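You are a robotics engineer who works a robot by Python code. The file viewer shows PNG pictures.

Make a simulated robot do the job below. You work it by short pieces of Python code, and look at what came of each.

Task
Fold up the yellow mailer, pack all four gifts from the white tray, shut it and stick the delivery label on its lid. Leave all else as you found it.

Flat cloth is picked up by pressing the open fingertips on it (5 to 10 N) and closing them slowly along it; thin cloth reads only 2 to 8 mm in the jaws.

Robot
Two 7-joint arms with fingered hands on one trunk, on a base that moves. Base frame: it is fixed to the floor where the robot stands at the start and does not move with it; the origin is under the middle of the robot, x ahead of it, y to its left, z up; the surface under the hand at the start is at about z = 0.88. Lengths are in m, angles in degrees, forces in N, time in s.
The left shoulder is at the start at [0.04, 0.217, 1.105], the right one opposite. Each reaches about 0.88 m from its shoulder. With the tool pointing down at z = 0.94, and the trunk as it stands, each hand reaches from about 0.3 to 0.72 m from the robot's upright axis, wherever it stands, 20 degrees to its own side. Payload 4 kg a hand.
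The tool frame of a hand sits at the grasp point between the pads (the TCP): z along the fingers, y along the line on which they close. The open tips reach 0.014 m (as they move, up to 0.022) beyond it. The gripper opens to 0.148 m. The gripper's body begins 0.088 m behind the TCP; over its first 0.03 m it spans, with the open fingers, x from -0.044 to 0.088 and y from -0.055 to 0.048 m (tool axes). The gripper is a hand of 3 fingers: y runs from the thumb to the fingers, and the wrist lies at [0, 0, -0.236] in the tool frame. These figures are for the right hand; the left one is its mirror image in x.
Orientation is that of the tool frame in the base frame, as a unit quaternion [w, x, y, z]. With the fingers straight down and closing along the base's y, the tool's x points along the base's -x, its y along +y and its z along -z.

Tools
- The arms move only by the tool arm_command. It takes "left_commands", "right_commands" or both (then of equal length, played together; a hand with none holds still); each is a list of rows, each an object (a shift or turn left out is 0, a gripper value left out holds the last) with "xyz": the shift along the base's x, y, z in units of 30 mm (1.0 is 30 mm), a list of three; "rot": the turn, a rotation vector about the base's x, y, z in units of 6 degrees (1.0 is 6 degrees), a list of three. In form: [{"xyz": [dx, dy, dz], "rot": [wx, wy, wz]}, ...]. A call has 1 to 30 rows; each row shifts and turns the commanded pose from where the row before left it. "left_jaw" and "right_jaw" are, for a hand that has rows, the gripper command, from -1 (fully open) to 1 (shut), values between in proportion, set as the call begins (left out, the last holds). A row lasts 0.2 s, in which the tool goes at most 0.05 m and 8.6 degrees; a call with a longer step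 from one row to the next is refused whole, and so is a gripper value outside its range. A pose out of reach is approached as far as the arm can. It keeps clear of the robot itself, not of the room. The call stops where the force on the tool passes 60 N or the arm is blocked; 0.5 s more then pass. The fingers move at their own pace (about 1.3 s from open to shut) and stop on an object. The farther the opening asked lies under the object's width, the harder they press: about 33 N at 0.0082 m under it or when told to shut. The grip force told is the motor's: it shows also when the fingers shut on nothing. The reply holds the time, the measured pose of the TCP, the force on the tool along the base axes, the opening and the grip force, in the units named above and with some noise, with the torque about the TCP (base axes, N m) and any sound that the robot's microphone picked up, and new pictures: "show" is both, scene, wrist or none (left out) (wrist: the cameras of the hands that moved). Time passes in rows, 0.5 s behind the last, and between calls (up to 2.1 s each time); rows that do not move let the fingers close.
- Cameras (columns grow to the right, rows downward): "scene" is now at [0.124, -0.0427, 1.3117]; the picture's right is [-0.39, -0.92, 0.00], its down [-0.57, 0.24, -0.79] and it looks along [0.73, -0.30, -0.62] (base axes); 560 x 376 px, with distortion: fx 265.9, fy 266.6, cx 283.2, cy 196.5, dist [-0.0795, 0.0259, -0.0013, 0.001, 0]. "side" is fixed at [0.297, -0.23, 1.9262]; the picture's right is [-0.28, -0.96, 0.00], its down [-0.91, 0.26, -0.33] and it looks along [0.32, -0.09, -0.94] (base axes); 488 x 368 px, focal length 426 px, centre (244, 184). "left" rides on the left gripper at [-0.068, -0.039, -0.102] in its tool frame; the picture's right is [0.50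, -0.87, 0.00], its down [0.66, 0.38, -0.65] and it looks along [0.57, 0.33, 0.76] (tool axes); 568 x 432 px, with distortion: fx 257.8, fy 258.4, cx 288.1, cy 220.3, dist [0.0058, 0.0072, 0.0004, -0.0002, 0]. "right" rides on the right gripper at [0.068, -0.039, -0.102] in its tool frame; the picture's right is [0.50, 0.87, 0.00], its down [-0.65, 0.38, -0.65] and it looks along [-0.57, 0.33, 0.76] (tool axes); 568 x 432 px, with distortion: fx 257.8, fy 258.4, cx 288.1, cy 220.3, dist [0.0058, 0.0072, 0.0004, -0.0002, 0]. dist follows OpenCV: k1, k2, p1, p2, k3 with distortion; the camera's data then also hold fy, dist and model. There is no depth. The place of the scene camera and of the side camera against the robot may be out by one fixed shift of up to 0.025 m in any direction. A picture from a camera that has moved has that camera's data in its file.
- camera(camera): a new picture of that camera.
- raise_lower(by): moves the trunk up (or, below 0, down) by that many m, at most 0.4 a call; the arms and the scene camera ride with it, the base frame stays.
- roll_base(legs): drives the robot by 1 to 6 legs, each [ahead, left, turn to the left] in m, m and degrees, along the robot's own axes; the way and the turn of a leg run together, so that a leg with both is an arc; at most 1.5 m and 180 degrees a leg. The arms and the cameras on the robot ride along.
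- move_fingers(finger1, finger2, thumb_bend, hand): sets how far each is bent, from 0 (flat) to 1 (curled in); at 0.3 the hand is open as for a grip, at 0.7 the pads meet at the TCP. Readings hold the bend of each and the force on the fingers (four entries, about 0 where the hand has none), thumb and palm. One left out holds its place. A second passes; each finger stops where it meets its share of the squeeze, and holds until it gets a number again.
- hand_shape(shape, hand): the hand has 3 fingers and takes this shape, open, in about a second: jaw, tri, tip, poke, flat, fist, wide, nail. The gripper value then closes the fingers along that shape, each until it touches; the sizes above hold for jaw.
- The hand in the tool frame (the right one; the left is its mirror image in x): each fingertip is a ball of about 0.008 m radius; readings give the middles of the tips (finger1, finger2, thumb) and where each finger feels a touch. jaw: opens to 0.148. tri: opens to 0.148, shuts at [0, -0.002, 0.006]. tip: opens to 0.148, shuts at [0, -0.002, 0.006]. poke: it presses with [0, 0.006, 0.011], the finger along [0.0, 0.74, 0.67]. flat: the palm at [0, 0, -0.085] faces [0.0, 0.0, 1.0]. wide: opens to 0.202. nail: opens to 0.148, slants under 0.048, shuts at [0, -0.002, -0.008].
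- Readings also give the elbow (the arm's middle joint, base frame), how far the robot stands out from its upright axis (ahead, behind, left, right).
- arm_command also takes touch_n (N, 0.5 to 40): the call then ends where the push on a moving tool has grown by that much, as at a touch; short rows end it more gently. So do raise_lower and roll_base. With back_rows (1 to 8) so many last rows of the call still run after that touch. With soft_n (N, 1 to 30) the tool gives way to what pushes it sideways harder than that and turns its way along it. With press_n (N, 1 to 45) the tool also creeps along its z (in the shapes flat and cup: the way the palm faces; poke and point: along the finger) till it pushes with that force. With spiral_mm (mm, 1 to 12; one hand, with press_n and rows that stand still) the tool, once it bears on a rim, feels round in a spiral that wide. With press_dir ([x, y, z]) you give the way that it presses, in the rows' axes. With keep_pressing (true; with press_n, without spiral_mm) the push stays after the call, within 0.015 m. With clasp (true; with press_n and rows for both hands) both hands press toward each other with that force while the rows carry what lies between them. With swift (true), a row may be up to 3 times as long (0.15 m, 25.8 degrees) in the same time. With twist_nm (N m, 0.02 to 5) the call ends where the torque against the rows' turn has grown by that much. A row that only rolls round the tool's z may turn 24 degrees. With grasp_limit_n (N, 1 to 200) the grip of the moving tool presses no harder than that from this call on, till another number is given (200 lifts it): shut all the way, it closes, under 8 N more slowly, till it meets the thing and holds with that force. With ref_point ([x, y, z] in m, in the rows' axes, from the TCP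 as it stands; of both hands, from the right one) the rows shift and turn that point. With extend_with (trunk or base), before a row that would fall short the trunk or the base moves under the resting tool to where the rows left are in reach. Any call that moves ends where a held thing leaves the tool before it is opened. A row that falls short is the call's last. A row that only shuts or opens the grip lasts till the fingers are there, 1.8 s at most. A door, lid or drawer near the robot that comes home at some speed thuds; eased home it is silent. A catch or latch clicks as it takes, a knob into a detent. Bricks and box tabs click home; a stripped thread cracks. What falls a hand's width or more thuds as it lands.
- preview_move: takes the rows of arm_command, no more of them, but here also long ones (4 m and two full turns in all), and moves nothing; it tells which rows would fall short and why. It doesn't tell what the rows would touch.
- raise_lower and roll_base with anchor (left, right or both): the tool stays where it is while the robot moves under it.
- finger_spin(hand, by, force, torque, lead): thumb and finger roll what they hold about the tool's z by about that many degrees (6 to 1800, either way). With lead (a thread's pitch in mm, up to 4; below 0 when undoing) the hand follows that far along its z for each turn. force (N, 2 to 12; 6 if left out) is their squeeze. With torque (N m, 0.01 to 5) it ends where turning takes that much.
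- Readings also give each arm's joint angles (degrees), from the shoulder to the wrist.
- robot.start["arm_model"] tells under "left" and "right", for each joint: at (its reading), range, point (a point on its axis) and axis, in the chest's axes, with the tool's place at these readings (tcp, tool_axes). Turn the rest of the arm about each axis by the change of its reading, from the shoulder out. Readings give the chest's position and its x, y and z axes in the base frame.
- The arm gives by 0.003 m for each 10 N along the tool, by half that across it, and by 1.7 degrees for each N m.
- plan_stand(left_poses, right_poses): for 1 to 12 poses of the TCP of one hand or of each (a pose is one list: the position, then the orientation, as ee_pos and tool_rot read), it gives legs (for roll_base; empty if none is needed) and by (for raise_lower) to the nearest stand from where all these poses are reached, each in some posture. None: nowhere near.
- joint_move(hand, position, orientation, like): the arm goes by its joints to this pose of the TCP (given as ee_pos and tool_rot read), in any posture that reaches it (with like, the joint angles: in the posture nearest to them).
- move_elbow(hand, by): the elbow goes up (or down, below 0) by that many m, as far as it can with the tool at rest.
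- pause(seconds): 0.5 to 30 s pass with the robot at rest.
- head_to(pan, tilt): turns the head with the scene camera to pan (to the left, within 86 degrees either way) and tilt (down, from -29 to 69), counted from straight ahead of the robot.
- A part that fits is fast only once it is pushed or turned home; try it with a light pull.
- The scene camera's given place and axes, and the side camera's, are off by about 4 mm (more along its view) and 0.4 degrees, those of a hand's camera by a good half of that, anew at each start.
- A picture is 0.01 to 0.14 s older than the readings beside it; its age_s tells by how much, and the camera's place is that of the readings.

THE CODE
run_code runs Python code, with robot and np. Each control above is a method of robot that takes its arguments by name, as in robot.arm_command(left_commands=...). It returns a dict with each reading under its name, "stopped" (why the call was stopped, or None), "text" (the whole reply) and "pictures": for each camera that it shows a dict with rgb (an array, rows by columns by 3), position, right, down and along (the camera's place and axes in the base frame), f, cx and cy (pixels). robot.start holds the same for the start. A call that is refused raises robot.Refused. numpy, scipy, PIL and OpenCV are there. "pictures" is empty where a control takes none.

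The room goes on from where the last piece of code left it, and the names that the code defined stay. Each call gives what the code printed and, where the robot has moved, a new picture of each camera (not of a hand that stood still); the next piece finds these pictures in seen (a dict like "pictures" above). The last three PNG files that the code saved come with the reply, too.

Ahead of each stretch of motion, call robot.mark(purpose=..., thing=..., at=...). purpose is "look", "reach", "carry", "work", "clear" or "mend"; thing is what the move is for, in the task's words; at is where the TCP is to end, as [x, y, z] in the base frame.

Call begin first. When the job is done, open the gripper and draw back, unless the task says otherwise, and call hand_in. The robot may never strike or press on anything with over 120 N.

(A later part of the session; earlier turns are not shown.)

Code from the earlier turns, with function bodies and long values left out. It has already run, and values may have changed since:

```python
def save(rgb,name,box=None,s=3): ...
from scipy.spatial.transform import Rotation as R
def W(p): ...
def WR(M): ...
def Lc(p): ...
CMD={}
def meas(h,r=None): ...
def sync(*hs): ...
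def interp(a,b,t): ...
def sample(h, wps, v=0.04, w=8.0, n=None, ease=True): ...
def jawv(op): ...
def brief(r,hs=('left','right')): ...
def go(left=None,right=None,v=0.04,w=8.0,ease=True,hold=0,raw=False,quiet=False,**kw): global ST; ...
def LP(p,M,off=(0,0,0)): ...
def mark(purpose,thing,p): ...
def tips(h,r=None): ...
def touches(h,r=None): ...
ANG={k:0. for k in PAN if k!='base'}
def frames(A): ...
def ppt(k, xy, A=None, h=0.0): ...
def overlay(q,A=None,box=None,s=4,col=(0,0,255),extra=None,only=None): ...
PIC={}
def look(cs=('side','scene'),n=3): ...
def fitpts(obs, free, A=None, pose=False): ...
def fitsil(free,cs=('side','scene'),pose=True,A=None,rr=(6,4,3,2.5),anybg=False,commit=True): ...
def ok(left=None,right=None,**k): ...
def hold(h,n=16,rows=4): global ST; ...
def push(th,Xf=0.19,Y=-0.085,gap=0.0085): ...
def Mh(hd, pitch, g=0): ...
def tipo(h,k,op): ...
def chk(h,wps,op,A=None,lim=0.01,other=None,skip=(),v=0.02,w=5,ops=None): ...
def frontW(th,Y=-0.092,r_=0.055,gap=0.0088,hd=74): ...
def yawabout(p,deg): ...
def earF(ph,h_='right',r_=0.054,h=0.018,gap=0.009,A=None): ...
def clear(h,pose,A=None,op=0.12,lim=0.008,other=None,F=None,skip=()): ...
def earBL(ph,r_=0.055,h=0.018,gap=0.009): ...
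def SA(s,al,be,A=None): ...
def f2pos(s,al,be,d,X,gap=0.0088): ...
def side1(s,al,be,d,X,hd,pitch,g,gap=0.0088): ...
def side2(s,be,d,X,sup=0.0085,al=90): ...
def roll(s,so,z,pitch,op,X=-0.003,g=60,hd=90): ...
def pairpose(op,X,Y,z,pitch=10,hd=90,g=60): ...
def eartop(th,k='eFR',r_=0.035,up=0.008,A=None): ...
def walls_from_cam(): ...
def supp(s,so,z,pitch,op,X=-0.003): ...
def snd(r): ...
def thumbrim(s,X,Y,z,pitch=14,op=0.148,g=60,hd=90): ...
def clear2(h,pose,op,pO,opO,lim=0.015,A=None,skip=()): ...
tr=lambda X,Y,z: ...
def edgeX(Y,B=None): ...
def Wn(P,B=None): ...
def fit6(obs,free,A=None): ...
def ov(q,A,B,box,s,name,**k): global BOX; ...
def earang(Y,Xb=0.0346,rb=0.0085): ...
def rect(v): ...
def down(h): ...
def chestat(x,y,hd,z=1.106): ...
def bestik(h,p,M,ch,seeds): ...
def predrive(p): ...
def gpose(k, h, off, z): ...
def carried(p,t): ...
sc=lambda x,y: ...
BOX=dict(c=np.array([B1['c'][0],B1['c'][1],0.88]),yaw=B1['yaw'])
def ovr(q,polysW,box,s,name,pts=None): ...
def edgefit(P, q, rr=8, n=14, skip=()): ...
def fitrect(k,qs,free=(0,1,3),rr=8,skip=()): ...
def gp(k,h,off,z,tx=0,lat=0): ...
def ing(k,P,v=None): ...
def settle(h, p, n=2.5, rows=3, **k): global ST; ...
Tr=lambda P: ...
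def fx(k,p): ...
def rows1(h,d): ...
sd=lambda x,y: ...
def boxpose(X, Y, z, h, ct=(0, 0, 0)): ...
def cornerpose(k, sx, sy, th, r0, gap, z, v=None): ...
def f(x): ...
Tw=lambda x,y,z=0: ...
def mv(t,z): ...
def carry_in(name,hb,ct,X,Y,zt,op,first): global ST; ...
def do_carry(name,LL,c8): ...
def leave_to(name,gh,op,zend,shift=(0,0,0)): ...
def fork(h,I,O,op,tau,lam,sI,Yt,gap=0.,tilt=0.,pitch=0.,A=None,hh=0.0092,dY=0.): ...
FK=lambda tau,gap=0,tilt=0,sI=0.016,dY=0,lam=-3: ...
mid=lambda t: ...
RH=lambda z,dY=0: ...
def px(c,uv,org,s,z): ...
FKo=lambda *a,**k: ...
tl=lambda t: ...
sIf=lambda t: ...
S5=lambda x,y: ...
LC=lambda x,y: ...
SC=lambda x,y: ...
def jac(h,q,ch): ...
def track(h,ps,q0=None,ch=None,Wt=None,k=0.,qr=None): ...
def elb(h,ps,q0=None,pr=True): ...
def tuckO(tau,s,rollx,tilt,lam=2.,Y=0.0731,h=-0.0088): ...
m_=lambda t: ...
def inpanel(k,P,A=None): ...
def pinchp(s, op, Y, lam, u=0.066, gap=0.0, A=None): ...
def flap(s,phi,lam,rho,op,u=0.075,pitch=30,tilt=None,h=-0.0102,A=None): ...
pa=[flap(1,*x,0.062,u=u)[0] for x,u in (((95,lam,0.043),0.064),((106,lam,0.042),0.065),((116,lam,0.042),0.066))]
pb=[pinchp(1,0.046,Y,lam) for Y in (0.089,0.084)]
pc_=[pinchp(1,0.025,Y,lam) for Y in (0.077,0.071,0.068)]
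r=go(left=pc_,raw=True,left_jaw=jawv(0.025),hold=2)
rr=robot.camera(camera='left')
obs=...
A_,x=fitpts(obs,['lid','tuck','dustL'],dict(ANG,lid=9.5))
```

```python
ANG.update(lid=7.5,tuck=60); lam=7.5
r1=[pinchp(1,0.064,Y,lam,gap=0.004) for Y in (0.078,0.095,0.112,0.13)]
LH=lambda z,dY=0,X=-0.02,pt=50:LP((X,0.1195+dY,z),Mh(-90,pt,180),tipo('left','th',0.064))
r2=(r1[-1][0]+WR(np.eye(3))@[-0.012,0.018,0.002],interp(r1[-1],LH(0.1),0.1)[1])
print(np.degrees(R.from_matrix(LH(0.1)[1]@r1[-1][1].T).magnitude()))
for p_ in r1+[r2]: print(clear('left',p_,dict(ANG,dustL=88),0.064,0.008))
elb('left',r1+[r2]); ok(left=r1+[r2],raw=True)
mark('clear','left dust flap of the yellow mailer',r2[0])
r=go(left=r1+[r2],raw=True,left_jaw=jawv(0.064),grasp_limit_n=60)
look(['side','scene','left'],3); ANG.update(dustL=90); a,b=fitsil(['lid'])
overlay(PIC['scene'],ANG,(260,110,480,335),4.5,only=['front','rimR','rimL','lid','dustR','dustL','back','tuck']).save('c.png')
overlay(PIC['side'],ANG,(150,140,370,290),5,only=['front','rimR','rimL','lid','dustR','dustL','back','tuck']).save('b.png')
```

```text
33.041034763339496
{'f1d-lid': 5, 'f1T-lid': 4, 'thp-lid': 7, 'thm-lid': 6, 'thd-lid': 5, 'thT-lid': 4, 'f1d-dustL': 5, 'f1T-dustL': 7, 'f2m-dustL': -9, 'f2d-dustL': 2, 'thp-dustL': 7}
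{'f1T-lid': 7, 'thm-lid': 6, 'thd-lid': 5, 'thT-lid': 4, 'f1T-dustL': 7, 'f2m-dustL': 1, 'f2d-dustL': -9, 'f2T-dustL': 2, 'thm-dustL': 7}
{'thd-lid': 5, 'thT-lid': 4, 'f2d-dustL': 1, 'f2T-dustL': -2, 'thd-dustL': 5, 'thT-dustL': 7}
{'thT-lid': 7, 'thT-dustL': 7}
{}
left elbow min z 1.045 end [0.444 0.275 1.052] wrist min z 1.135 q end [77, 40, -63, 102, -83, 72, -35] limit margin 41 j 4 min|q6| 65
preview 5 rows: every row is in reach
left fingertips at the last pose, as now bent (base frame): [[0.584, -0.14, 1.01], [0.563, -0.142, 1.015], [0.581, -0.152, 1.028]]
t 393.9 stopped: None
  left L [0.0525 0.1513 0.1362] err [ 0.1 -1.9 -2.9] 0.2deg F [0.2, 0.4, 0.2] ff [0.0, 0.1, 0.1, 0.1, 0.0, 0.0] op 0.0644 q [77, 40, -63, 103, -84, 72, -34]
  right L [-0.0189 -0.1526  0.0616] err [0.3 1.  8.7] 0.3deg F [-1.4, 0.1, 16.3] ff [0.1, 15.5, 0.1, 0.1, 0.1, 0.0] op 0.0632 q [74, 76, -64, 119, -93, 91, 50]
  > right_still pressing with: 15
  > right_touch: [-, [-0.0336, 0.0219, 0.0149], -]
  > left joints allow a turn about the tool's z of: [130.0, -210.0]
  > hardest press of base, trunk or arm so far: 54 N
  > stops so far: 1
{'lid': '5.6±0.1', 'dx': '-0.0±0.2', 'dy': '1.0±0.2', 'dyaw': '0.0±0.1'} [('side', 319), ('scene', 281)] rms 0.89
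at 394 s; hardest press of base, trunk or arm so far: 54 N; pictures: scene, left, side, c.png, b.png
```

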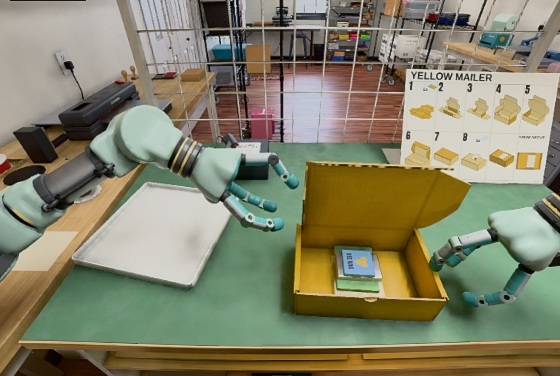

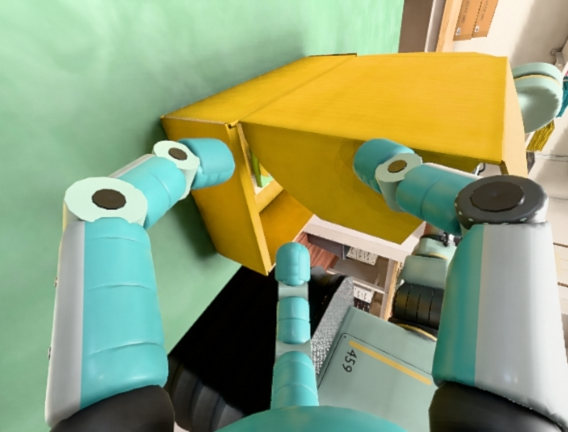

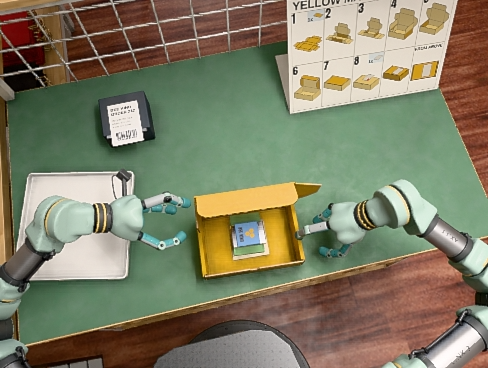

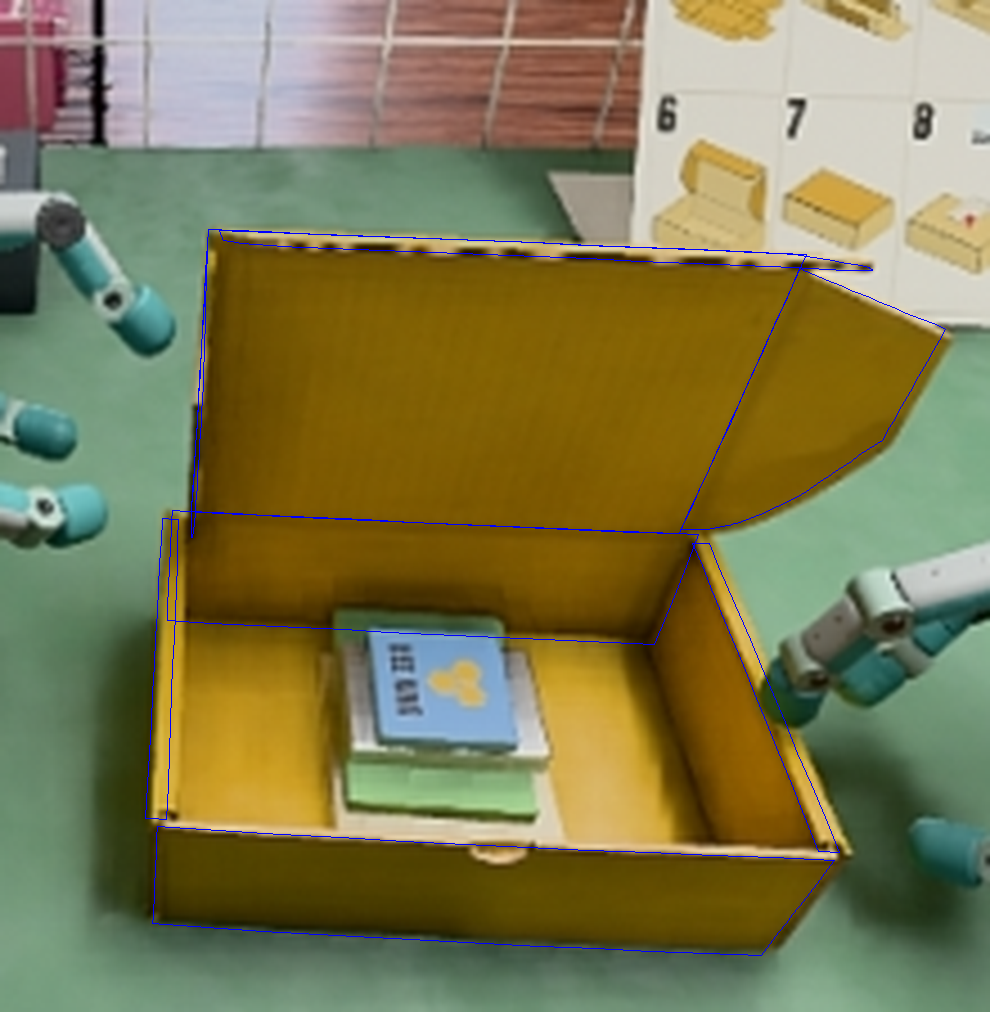

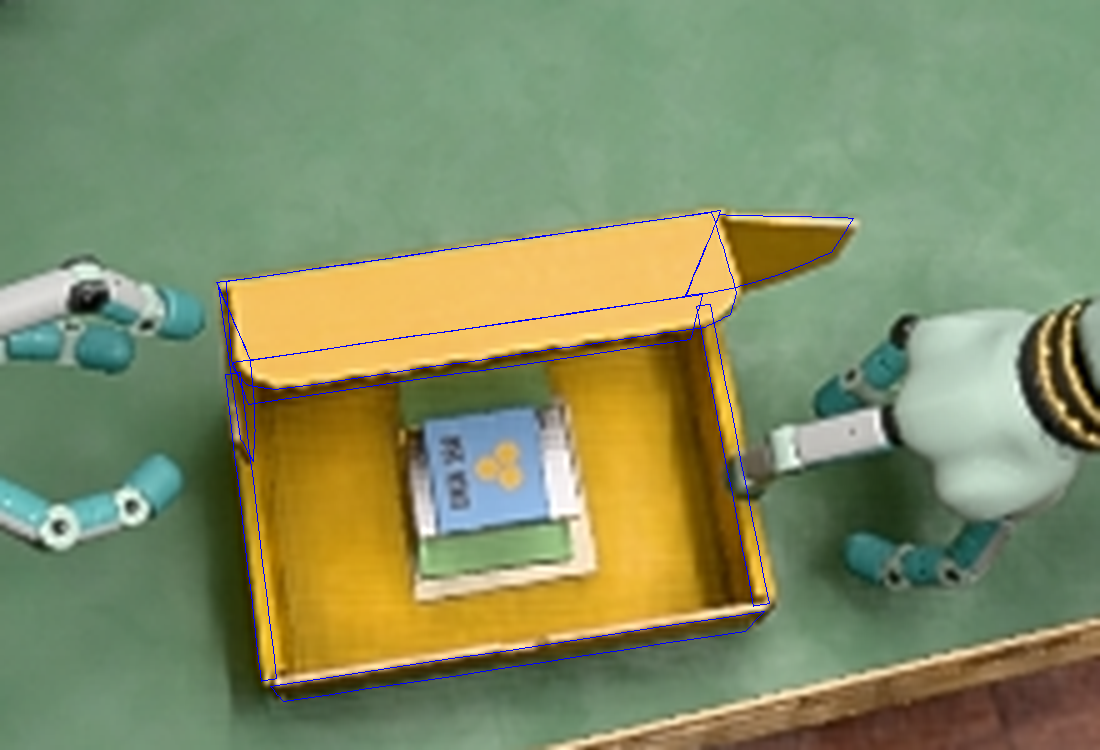

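```python
overlay(PIC['left'],ANG,(150,100,430,300),4,only=['lid','dustL','rimL','back','outL']).save('a.png')
save(PIC['left']['rgb'],'b.png',(150,100,430,300),4); print(BOX)
```

```text
{'c': array([ 0.5041, -0.2841,  0.88  ]), 'yaw': np.float64(-7.687396788210389)}
at 394 s; hardest press of base, trunk or arm so far: 54 N; pictures: a.png, b.png
```

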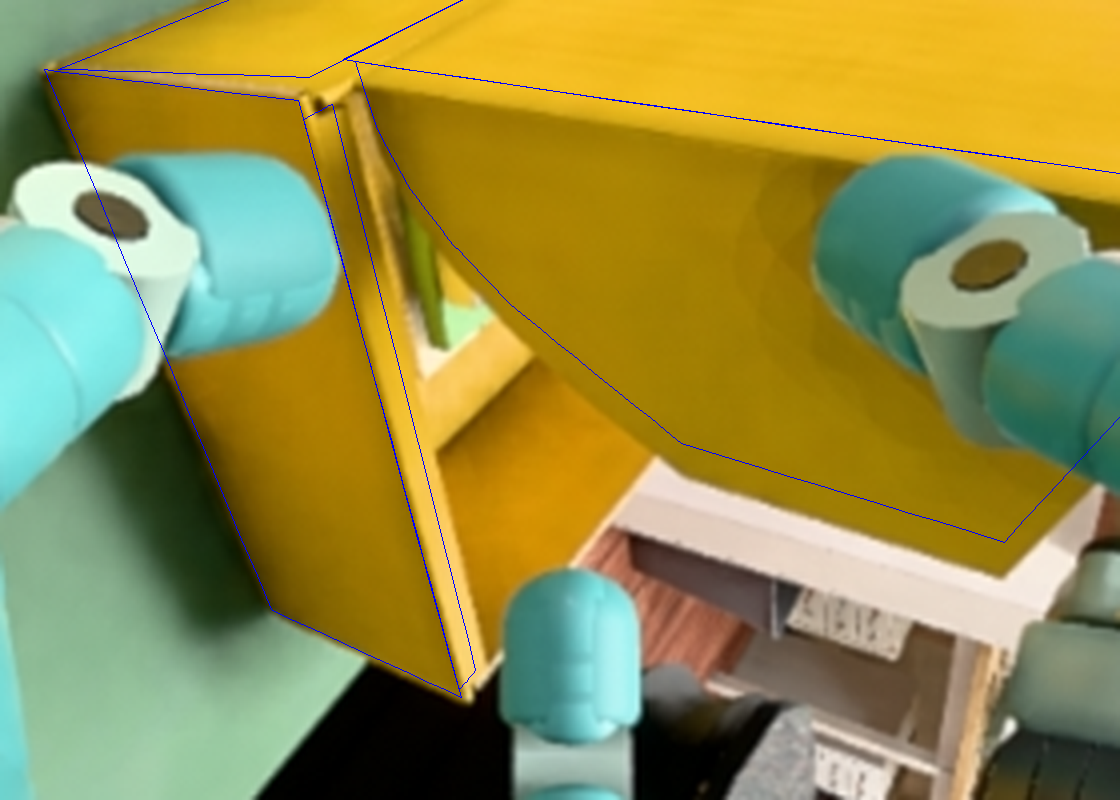

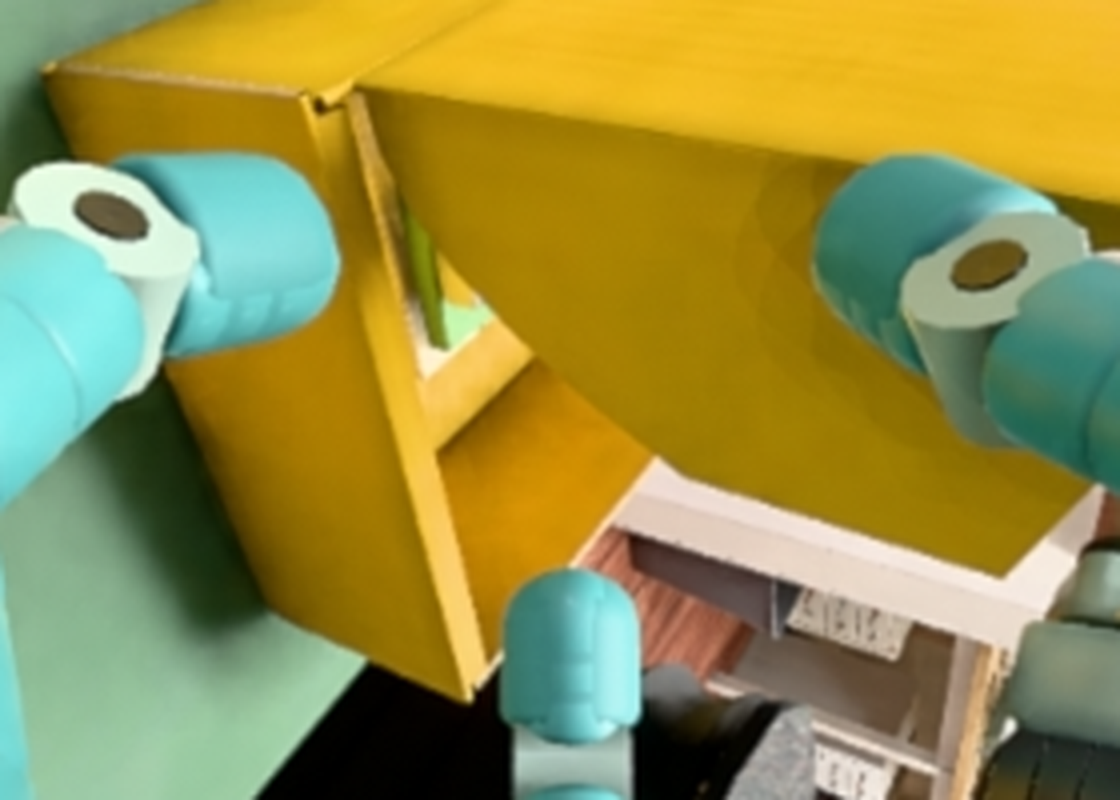

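```python
def flap(s,phi,lam,rho,op,u=0.06,pitch=30,h=-0.0102,A=None,fa='f2'):
    hand='left' if s>0 else 'right'; k='dustL' if s>0 else 'dustR'; A=dict(A or ANG,lid=lam); A[k]=phi
    Rl=frames(A)['lid'][0]; want,up=Rl[:,2],Rl[:,0]; a=tipo(hand,fa,op)*[1,1,0]; a/=np.linalg.norm(a)
    z=-s*np.array([0,1.,0])*np.cos(np.radians(pitch))-up*np.sin(np.radians(pitch))
    e=want-z*(want@z); e/=np.linalg.norm(e); M=np.c_[e,np.cross(z,e),z]@np.c_[a,np.cross([0,0,1.],a),[0,0,1.]].T
    return LP(ppt(k,(0.1415+u,s*(0.1038+rho)),A,h),M,tipo(hand,fa,op)),A
def pinchp(s,op,Y,lam,u=0.066,gap=0.,A=None,fa='f2'):
    hand='left' if s>0 else 'right'; A=dict(A or ANG,lid=lam); M=WR(np.eye(3)).T@flap(s,90,lam,0.04,op,A=A,fa=fa)[0][1]; w=1.5*(op/2+0.008)-0.009-gap
    return LP(ppt('lid',(0.1415+u,s*Y),A,w),M,tipo(hand,fa,op))
ANG.update(lid=6.5,dustL=90,dustR=4,tuck=60)
LH=lambda z,dY=0,X=-0.01,pt=55:LP((X,0.1175+dY,z),Mh(-90,pt,180),tipo('left','th',0.064))
lw=[(W((0.02,0.165,0.11)),interp(CMD['left'],LH(0.1),0.6)[1]),LH(0.098,0.004),LH(0.083)]
chk('left',lw,0.064,ANG,lim=0.012); Ls=sample('left',lw,v=0.025,w=7); elb('left',Ls)
for lam_ in (30,50,70,90): print(lam_,clear('left',LH(0.078),dict(ANG,lid=lam_,tuck=100),0.064,0.01))
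cr=CMD['right']; CMD['right']=(meas('right')[0]-[0,0,0.0057],meas('right')[1])
print('right cmd',Lc(cr[0]),Lc(CMD['right'][0]))
sR=flap(-1,4,6.5,0.051,0.064,u=0.058,h=-0.021,fa='f1')[0]; m_=lambda t:interp(CMD['right'],sR,t)[1]
rw=[(W((-0.018,-0.158,0.08)),m_(0.05)),(W((0.02,-0.2,0.105)),m_(0.5)),(W((0.09,-0.205,0.125)),m_(0.9)),(W((0.132,-0.185,0.128)),m_(1)),sR]
print(Lc(sR[0])); chk('right',rw,0.064,ANG,lim=0.015); Rs=sample('right',rw,v=0.04); Q,E=elb('right',Rs)
PH=[(6,7,0.051,0.058),(18,8,0.050,0.058),(31,9,0.0485,0.058),(45,9.5,0.047,0.059),(60,9.5,0.046,0.061),(75,9,0.045,0.063),(90,8.5,0.044,0.064),(104,8,0.044,0.065),(116,8,0.044,0.066)]
Rf=[flap(-1,a,b,c_,0.064,u=u,fa='f1')[0] for a,b,c_,u in PH]; Q,E=elb('right',Rf,Q[-1])
for (a,b,c_,u),p_ in zip(PH,Rf): print(a,clear('right',p_,dict(ANG,dustR=a,lid=b),0.064,0.008))
Q,E=elb('right',[pinchp(-1,0.025,0.07,8,fa='f1')],Q[-1]); print(len(Ls),len(Rs))
```

```text
left 8 steps; near: {'thd-outL': (9, 7), 'thT-outL': (5, 7), 'thd-rimL': (9, 7), 'thT-rimL': (5, 7), 'thd-innL': (11, 7), 'thT-innL': (8, 7)}
left elbow min z 1.057 end [0.453 0.266 1.085] wrist min z 1.138 q end [85, 39, -77, 116, -101, 80, -42] limit margin 28 j 4 min|q6| 73
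30 {'thd-outL': 4, 'thT-outL': 0, 'thd-rimL': 4, 'thT-rimL': 0, 'thd-innL': 7, 'thT-innL': 4}
50 {'thd-outL': 4, 'thT-outL': 0, 'thd-rimL': 4, 'thT-rimL': 0, 'thd-innL': 7, 'thT-innL': 4, 'thd-dustL': 6, 'thT-dustL': 5}
70 {'thd-outL': 4, 'thT-outL': 0, 'thd-rimL': 4, 'thT-rimL': 0, 'thd-innL': 7, 'thT-innL': 4, 'thd-dustL': 6, 'thT-dustL': 5}
90 {'thd-lid': 8, 'thT-lid': 6, 'thd-outL': 4, 'thT-outL': 0, 'thd-rimL': 4, 'thT-rimL': 0, 'thd-innL': 7, 'thT-innL': 4, 'thd-dustL': 8, 'thT-dustL': 6}
right cmd [-0.019  -0.1547  0.0529] [-0.0188 -0.1536  0.0559]
[ 0.1301 -0.1613  0.1336]
right 12 steps; near: {'f2d-dustR': (8, 5), 'f2T-dustR': (7, 5), 'f1m-dustR': (11, 11), 'f1d-dustR': (10, 11), 'f1T-dustR': (12, 11)}
right elbow min z 1.072 end [ 0.303 -0.67   1.072] wrist min z 1.127 q end [76, 60, -62, 74, -75, 99, 46] limit margin 27 j 4 min|q6| 92
right elbow min z 1.065 end [ 0.266 -0.688  1.065] wrist min z 1.129 q end [71, 66, -58, 99, -70, 80, 66] limit margin 44 j 4 min|q6| 79
6 {'f1m-dustR': 5, 'f1d-dustR': -1, 'f1T-dustR': 2}
18 {'f1m-dustR': 7, 'f1d-dustR': 1, 'f1T-dustR': 2}
31 {'f1d-dustR': 2, 'f1T-dustR': 2}
45 {'f1d-dustR': 3, 'f1T-dustR': 2}
60 {'f1d-dustR': 4, 'f1T-dustR': 2}
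75 {'f1d-dustR': 4, 'f1T-dustR': 2}
90 {'f2d-lid': 8, 'f2T-lid': 7, 'f1d-dustR': 5, 'f1T-dustR': 2}
104 {'f2d-lid': 6, 'f2T-lid': 6, 'f1d-dustR': 5, 'f1T-dustR': 2}
116 {'f2d-lid': 8, 'f2T-lid': 7, 'f1d-dustR': 5, 'f1T-dustR': 2}
right elbow min z 1.062 end [ 0.28  -0.682  1.062] wrist min z 1.135 q end [71, 63, -58, 101, -72, 77, 70] limit margin 43 j 4 min|q6| 76
7 8
at 394 s; hardest press of base, trunk or arm so far: 54 N; pictures: none, as the robot has not moved
```

```python
rw=[(W((-0.018,-0.16,0.082)),m_(0.05)),(W((0.02,-0.208,0.105)),m_(0.5)),(W((0.09,-0.212,0.125)),m_(0.9)),(W((0.132,-0.182,0.13)),m_(1))]
chk('right',rw,0.064,ANG,lim=0.015); Rs=sample('right',rw,v=0.035); Ls=sample('left',lw,n=len(Rs))
ok(left=Ls,right=Rs,raw=True)
mark('reach','right dust flap of the yellow mailer',rw[-1][0])
r=go(left=Ls,right=Rs,raw=True,hold=1); print(r['left_elbow'],r['right_elbow']); sync('right')
print(Lc(tips('left')).round(4))
look(['side','scene','left','right'],2)
overlay(PIC['left'],ANG,(130,90,430,330),3.5,only=['lid','dustL','rimL','back','outL']).save('a.png')
overlay(PIC['right'],ANG,None,2,only=['lid','dustR','rimR','back','outR','tuck']).save('b.png')
```

```text
right 12 steps; near: {'f2T-outR': (14, 0), 'f2T-rimR': (14, 0), 'f2d-dustR': (12, 6), 'f2T-dustR': (10, 6)}
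preview 8 rows: every row is in reach
left fingertips at the last pose, as now bent (base frame): [[0.552, -0.124, 0.927], [0.482, -0.114, 0.927], [0.51, -0.168, 0.962]]
right fingertips at the last pose, as now bent (base frame): [[0.573, -0.472, 1.003], [0.633, -0.461, 1.036], [0.631, -0.497, 0.977]]
t 397.0 stopped: None
  left L [-0.0093  0.153   0.0642] err [ 0.6 -0.8 -0.8] 0.5deg F [-0.2, 0.1, 0.4] ff [0.0, 0.1, 0.0, 0.0, 0.1, 0.1] op 0.0644 q [85, 39, -76, 117, -101, 80, -42]
  right L [ 0.1331 -0.1824  0.1286] err [ 1.1 -0.5 -1.4] 1.3deg F [0.7, 0.4, -0.1] ff [0.0, 0.0, 0.1, 0.0, 0.1, 0.1] op 0.0628 q [77, 60, -62, 70, -78, 104, 42]
  > left joints allow a turn about the tool's z of: [130.0, -220.0]
  > right joints allow a turn about the tool's z of: [130.0, -210.0]
  > hardest press of base, trunk or arm so far: 54 N
  > stops so far: 1
[0.4545, 0.2656, 1.0874] [0.3043, -0.6696, 1.071]
[[ 0.0258  0.1653  0.048 ]
 [-0.0446  0.1661  0.0475]
 [-0.0096  0.1163  0.0829]]
at 397 s; hardest press of base, trunk or arm so far: 54 N; pictures: scene, right, left, side, a.png, b.png
```

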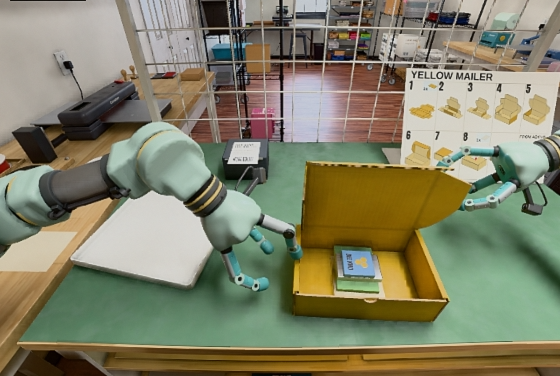

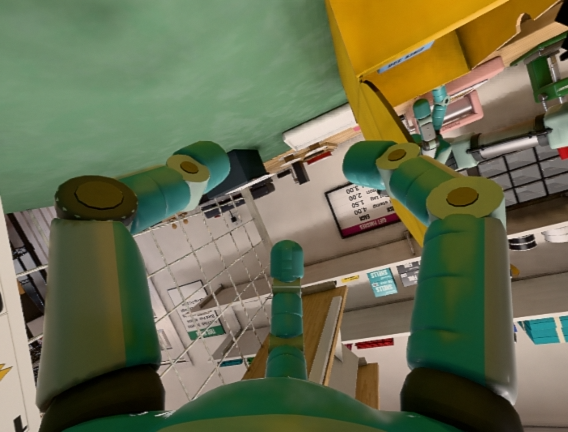

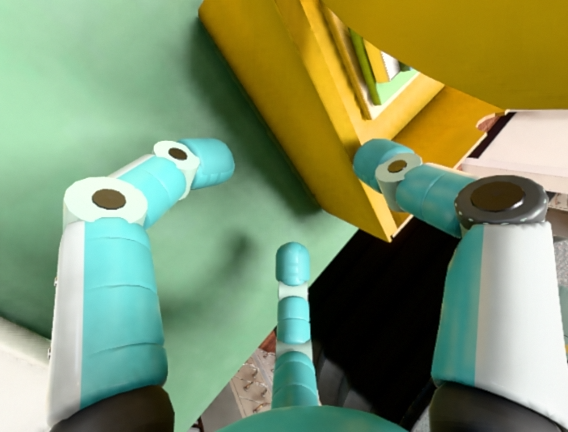

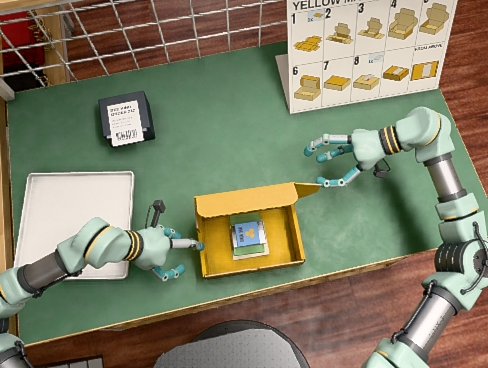

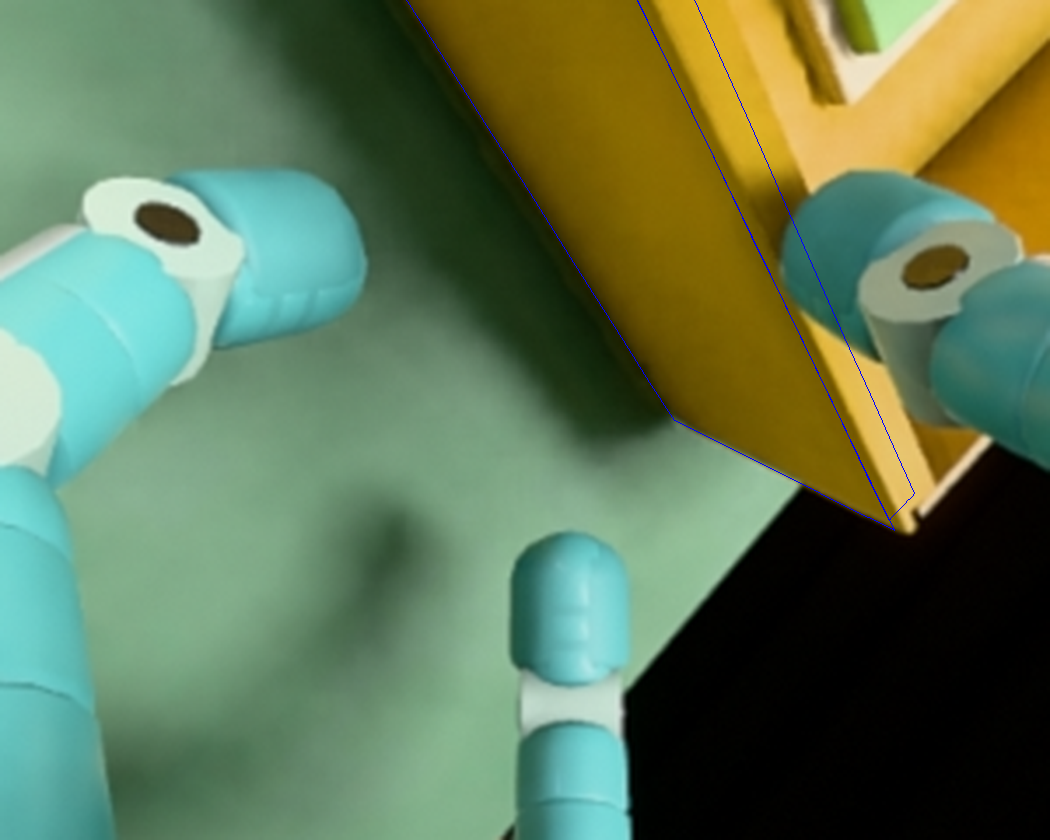

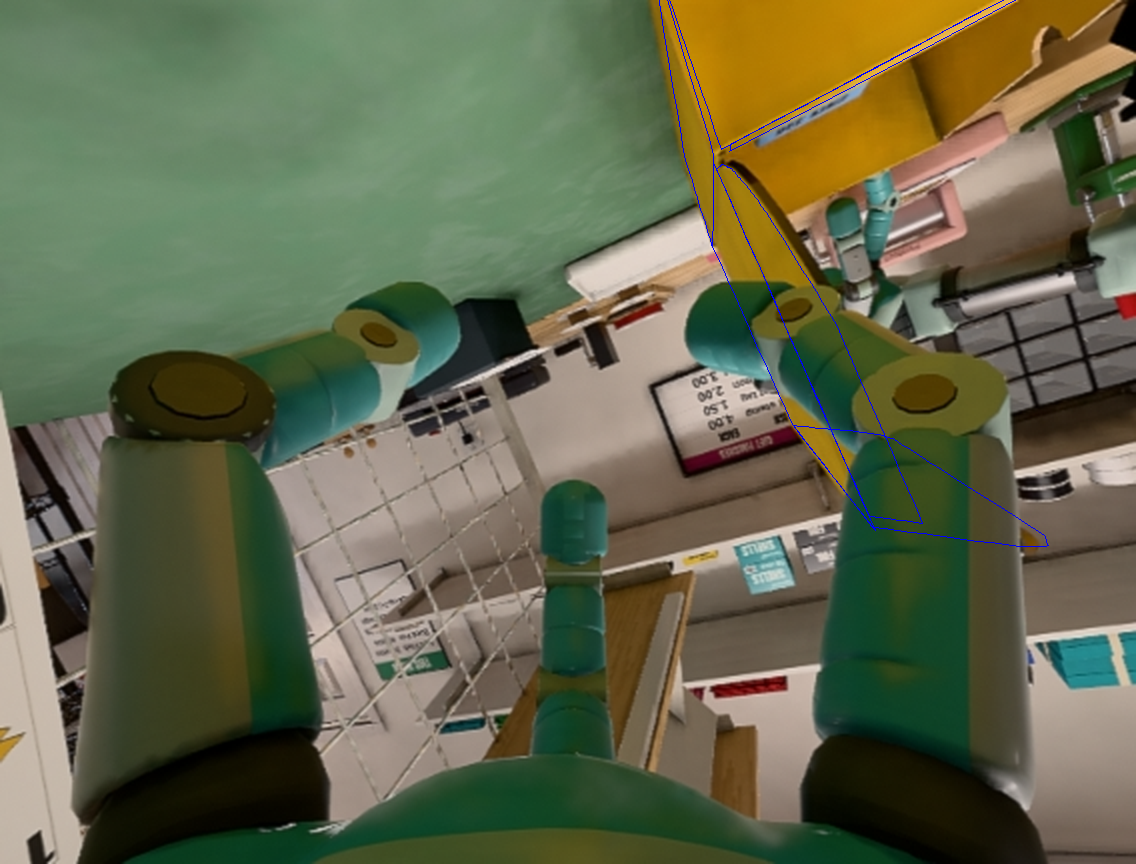

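```python
mark('work','yellow mailer (hold it down)',CMD['left'][0]-[0,0,0.005])
r=hold('left',20,6); print(Lc(tips('left')).round(4),touches('left'))
tl_=touches('left')
if tl_ and tl_[0][1][2]>0.066:
    seq=[interp(CMD['right'],sR,0.6),sR]+Rf
    elb('right',seq); ok(right=seq,raw=True)
    mark('work','right dust flap of the yellow mailer',Rf[-1][0])
    r=go(right=seq,raw=True,touch_n=5,grasp_limit_n=20)
    print((inpanel('lid',Lc(tips('right')))-[0.1415,0,0]).round(4),touches('right'))
look(['side','scene','right'],2)
A_=dict(ANG,dustR=116,lid=8)
overlay(PIC['scene'],A_,(260,110,480,335),4.5,only=['front','rimR','rimL','lid','dustR','dustL','back','tuck']).save('c.png')
overlay(PIC['side'],A_,(150,140,370,290),5,only=['front','rimR','rimL','lid','dustR','dustL','back','tuck']).save('b.png')
```

```text
t 398.8 stopped: None
  left L [-0.0083  0.154   0.0546] err [0. 0. 0.] 0.0deg F [-0.4, 2.8, 19.4] ff [0.0, 0.0, 0.1, 0.0, 20.3, 0.0] op 0.0662 q [82, 40, -76, 117, -101, 78, -42]
  > left_mean force: [0.08, 2.71, 11.83]
  > left_still pressing with: 20
  > left_touch: [-, -, [0.0, -0.0419, 0.0105]]
  > right_mean force: [-0.04, 0.23, -0.03]
  > left joints allow a turn about the tool's z of: [130.0, -250.0]
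  > hardest press of base, trunk or arm so far: 54 N
  > stops so far: 1
[[ 0.027   0.1659  0.0384]
 [-0.0434  0.1666  0.0371]
 [-0.0085  0.1166  0.0757]] [(2, [-0.0087, 0.1142, 0.0713], [0.0002, 0.0007, 0.005])]
right elbow min z 1.061 end [ 0.267 -0.687  1.061] wrist min z 1.129 q end [69, 65, -56, 99, -71, 81, 66] limit margin 44 j 4 min|q6| 80
preview 11 rows: every row is in reach
right fingertips at the last pose, as now bent (base frame): [[0.518, -0.38, 1.011], [0.577, -0.37, 1.046], [0.578, -0.405, 0.986]]
t 404.5 stopped: None
  left L [-0.0099  0.1525  0.0564] err [-1.8 -1.3  9.4] 0.2deg F [-0.2, -0.2, 18.8] ff [0.1, 0.1, 0.0, 0.1, 23.9, 0.0] op 0.064 q [83, 40, -76, 117, -101, 78, -42]
  right L [ 0.0653 -0.0983  0.1368] err [-1.2  0.7 -0.5] 0.4deg F [-0.8, -1.6, -0.2] ff [1.7, 0.0, 0.1, 0.0, 0.1, 0.1] op 0.0641 q [69, 66, -56, 101, -72, 80, 67]
  > left_still pressing with: 20
  > left_touch: [-, -, [0.0003, -0.04, 0.0114]]
  > right_touch: [[0.0335, 0.0269, 0.0153], -, -]
  > right joints allow a turn about the tool's z of: [110.0, -240.0]
  > hardest press of base, trunk or arm so far: 54 N
  > stops so far: 1
[[ 0.0653 -0.0924  0.0491]
 [ 0.0955 -0.0753 -0.0129]
 [ 0.0361 -0.1105 -0.0137]] [(0, [0.0232, -0.0818, 0.1307], [-0.0023, 0.0047, 0.0092])]
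at 405 s; hardest press of base, trunk or arm so far: 54 N; pictures: scene, right, left, side, c.png, b.png
```

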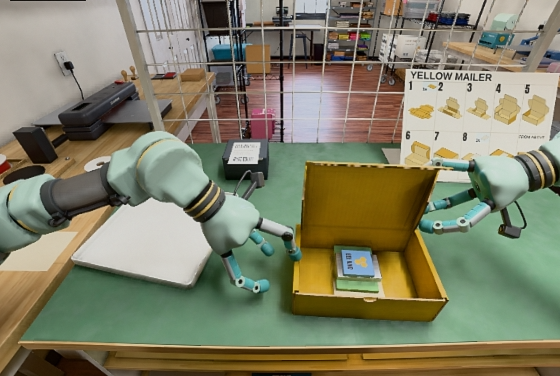

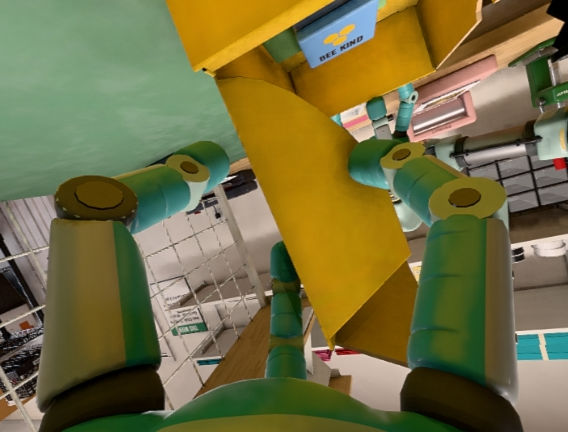

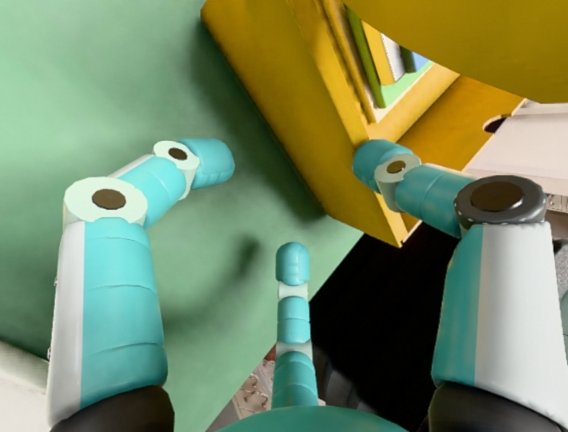

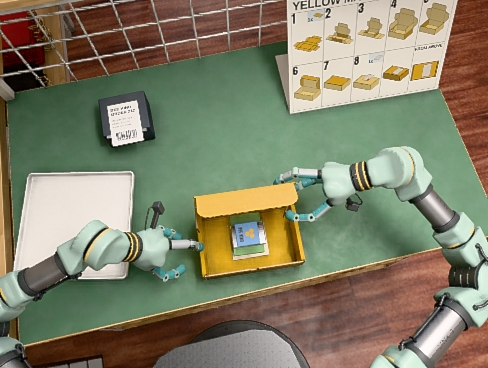

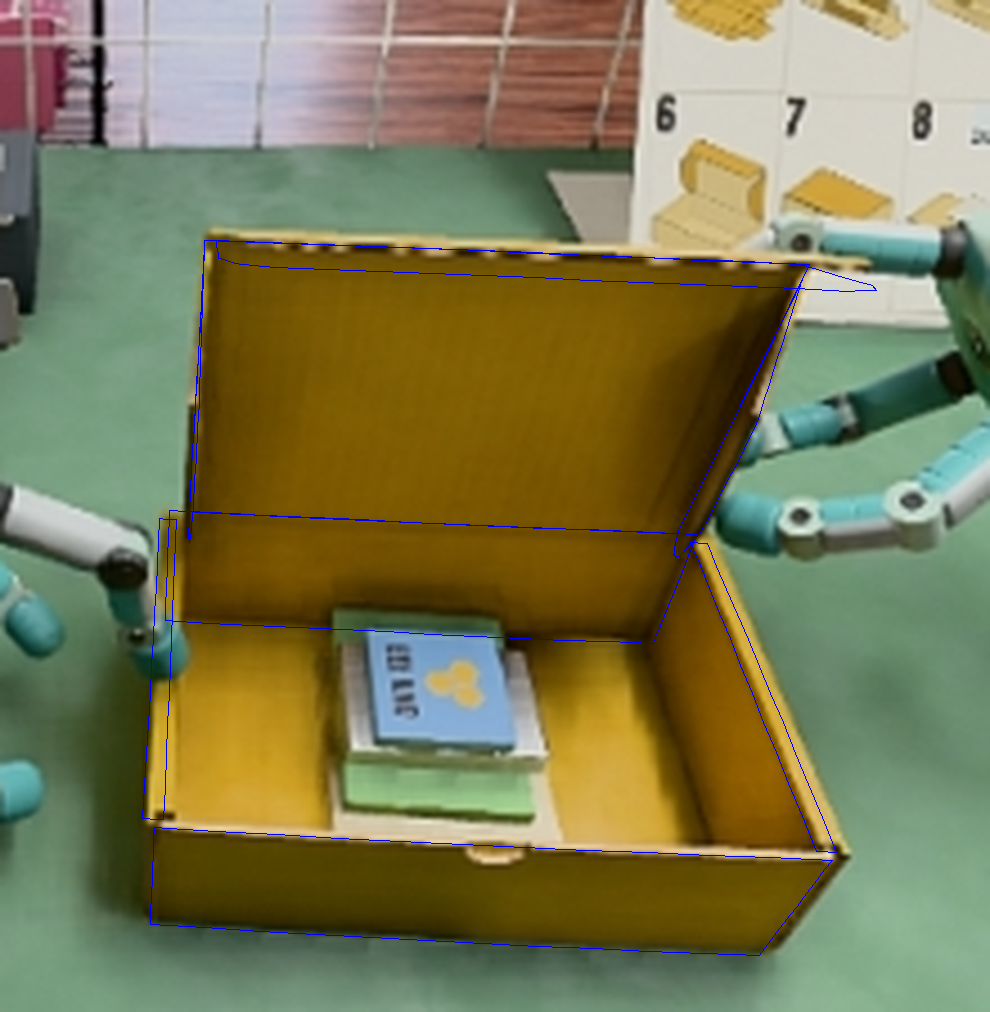

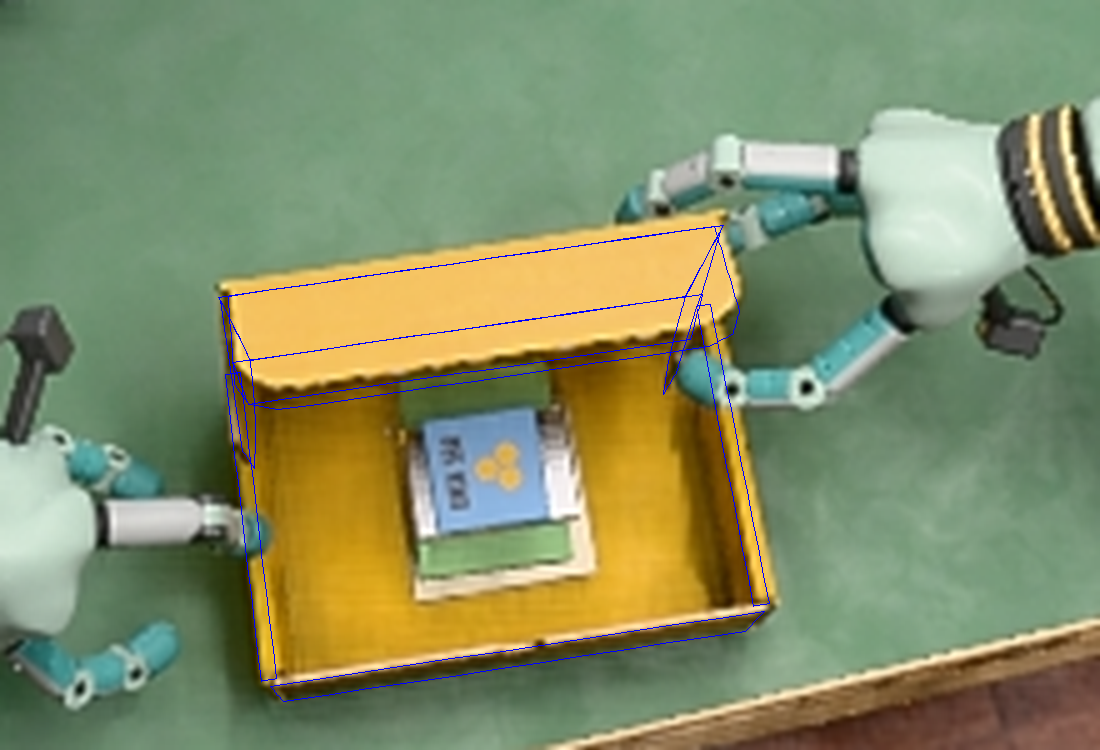

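```python
lam=6.5
pb=[pinchp(-1,0.046,Y,lam,fa='f1') for Y in (0.089,0.084)]; pc_=[pinchp(-1,0.025,Y,lam,fa='f1') for Y in (0.077,0.071,0.069)]
elb('right',pb+pc_); ok(right=pb+pc_,raw=True)
mark('work','right dust flap of the yellow mailer',pc_[-1][0])
r=go(right=pb,raw=True,right_jaw=jawv(0.046),quiet=True); brief(r,('right',))
if not r['stopped']: r=go(right=pc_,raw=True,right_jaw=jawv(0.025),hold=2)
print((inpanel('lid',Lc(tips('right')))-[0.1415,0,0]).round(4),touches('right'))
look(['side','scene','right'],3)
A_=dict(ANG,dustR=163,lid=6.5)
overlay(PIC['scene'],A_,(260,110,480,335),4.5,only=['front','rimR','rimL','lid','dustR','dustL','back','tuck']).save('c.png')
overlay(PIC['right'],A_,None,2,only=['lid','dustR','rimR','back','outR','tuck']).save('b.png')
```

```text
right elbow min z 1.057 end [ 0.285 -0.678  1.057] wrist min z 1.135 q end [70, 62, -57, 99, -73, 79, 71] limit margin 44 j 4 min|q6| 79
preview 5 rows: every row is in reach
right fingertips at the last pose, as now bent (base frame): [[0.524, -0.356, 1.012], [0.586, -0.346, 1.046], [0.585, -0.381, 0.986]]
t 405.6 stopped: None
  right L [ 0.0647 -0.0881  0.1375] err [-1.   1.3  0.2] 0.4deg F [0.7, -0.5, 0.9] ff [1.8, 1.4, 0.0, 0.0, 0.3, 0.0] op 0.0497 q [70, 65, -56, 101, -72, 80, 70]
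  > left_still pressing with: 20
  > left_touch: [-, -, [0.0014, -0.0413, 0.0107]]
  > right_touch: [[0.0251, 0.0192, 0.0143], [-0.0204, 0.0169, 0.0057], -]
  > right joints allow a turn about the tool's z of: [100.0, -240.0]
  > hardest press of base, trunk or arm so far: 54 N
  > stops so far: 1
t 406.7 stopped: stopped in row 3 (right hand): the held thing left the tool; the commanded pose is now the measured one
  left L [-0.0088  0.1526  0.0565] err [-0.7 -1.4  9.5] 0.3deg F [0.0, 0.5, 20.0] ff [0.0, 0.1, 0.0, 0.1, 25.9, 0.1] op 0.0648 q [82, 40, -76, 117, -101, 78, -42]
  right L [ 0.0688 -0.0812  0.1375] err [-3.2 -6.6 -0.2] 0.4deg F [-0.7, 0.9, 0.6] ff [1.6, 1.5, 0.0, 0.0, 0.1, 0.1] op 0.0458 q [70, 64, -56, 101, -73, 80, 71]
  > left_still pressing with: 20
  > left_touch: [-, -, [0.0015, -0.0412, 0.0123]]
  > right_touch: [[0.0218, 0.0162, 0.0124], [-0.0178, 0.0158, 0.0038], -]
  > right joints allow a turn about the tool's z of: [100.0, -240.0]
  > hardest press of base, trunk or arm so far: 54 N
  > stops so far: 1
  > stopped in row 3 (right hand): the held thing left the tool; the commanded pose is now the measured one
[[ 0.0667 -0.0776  0.0338]
 [ 0.0873 -0.0662 -0.0106]
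 [ 0.047  -0.09   -0.0101]] [(0, [0.0421, -0.0689, 0.132], [-0.0044, 0.0011, 0.0082]), (1, [0.075, -0.0665, 0.1556], [0.0062, 0.0027, 0.0001])]
at 409 s; hardest press of base, trunk or arm so far: 54 N; pictures: scene, right, side, c.png, b.png
```

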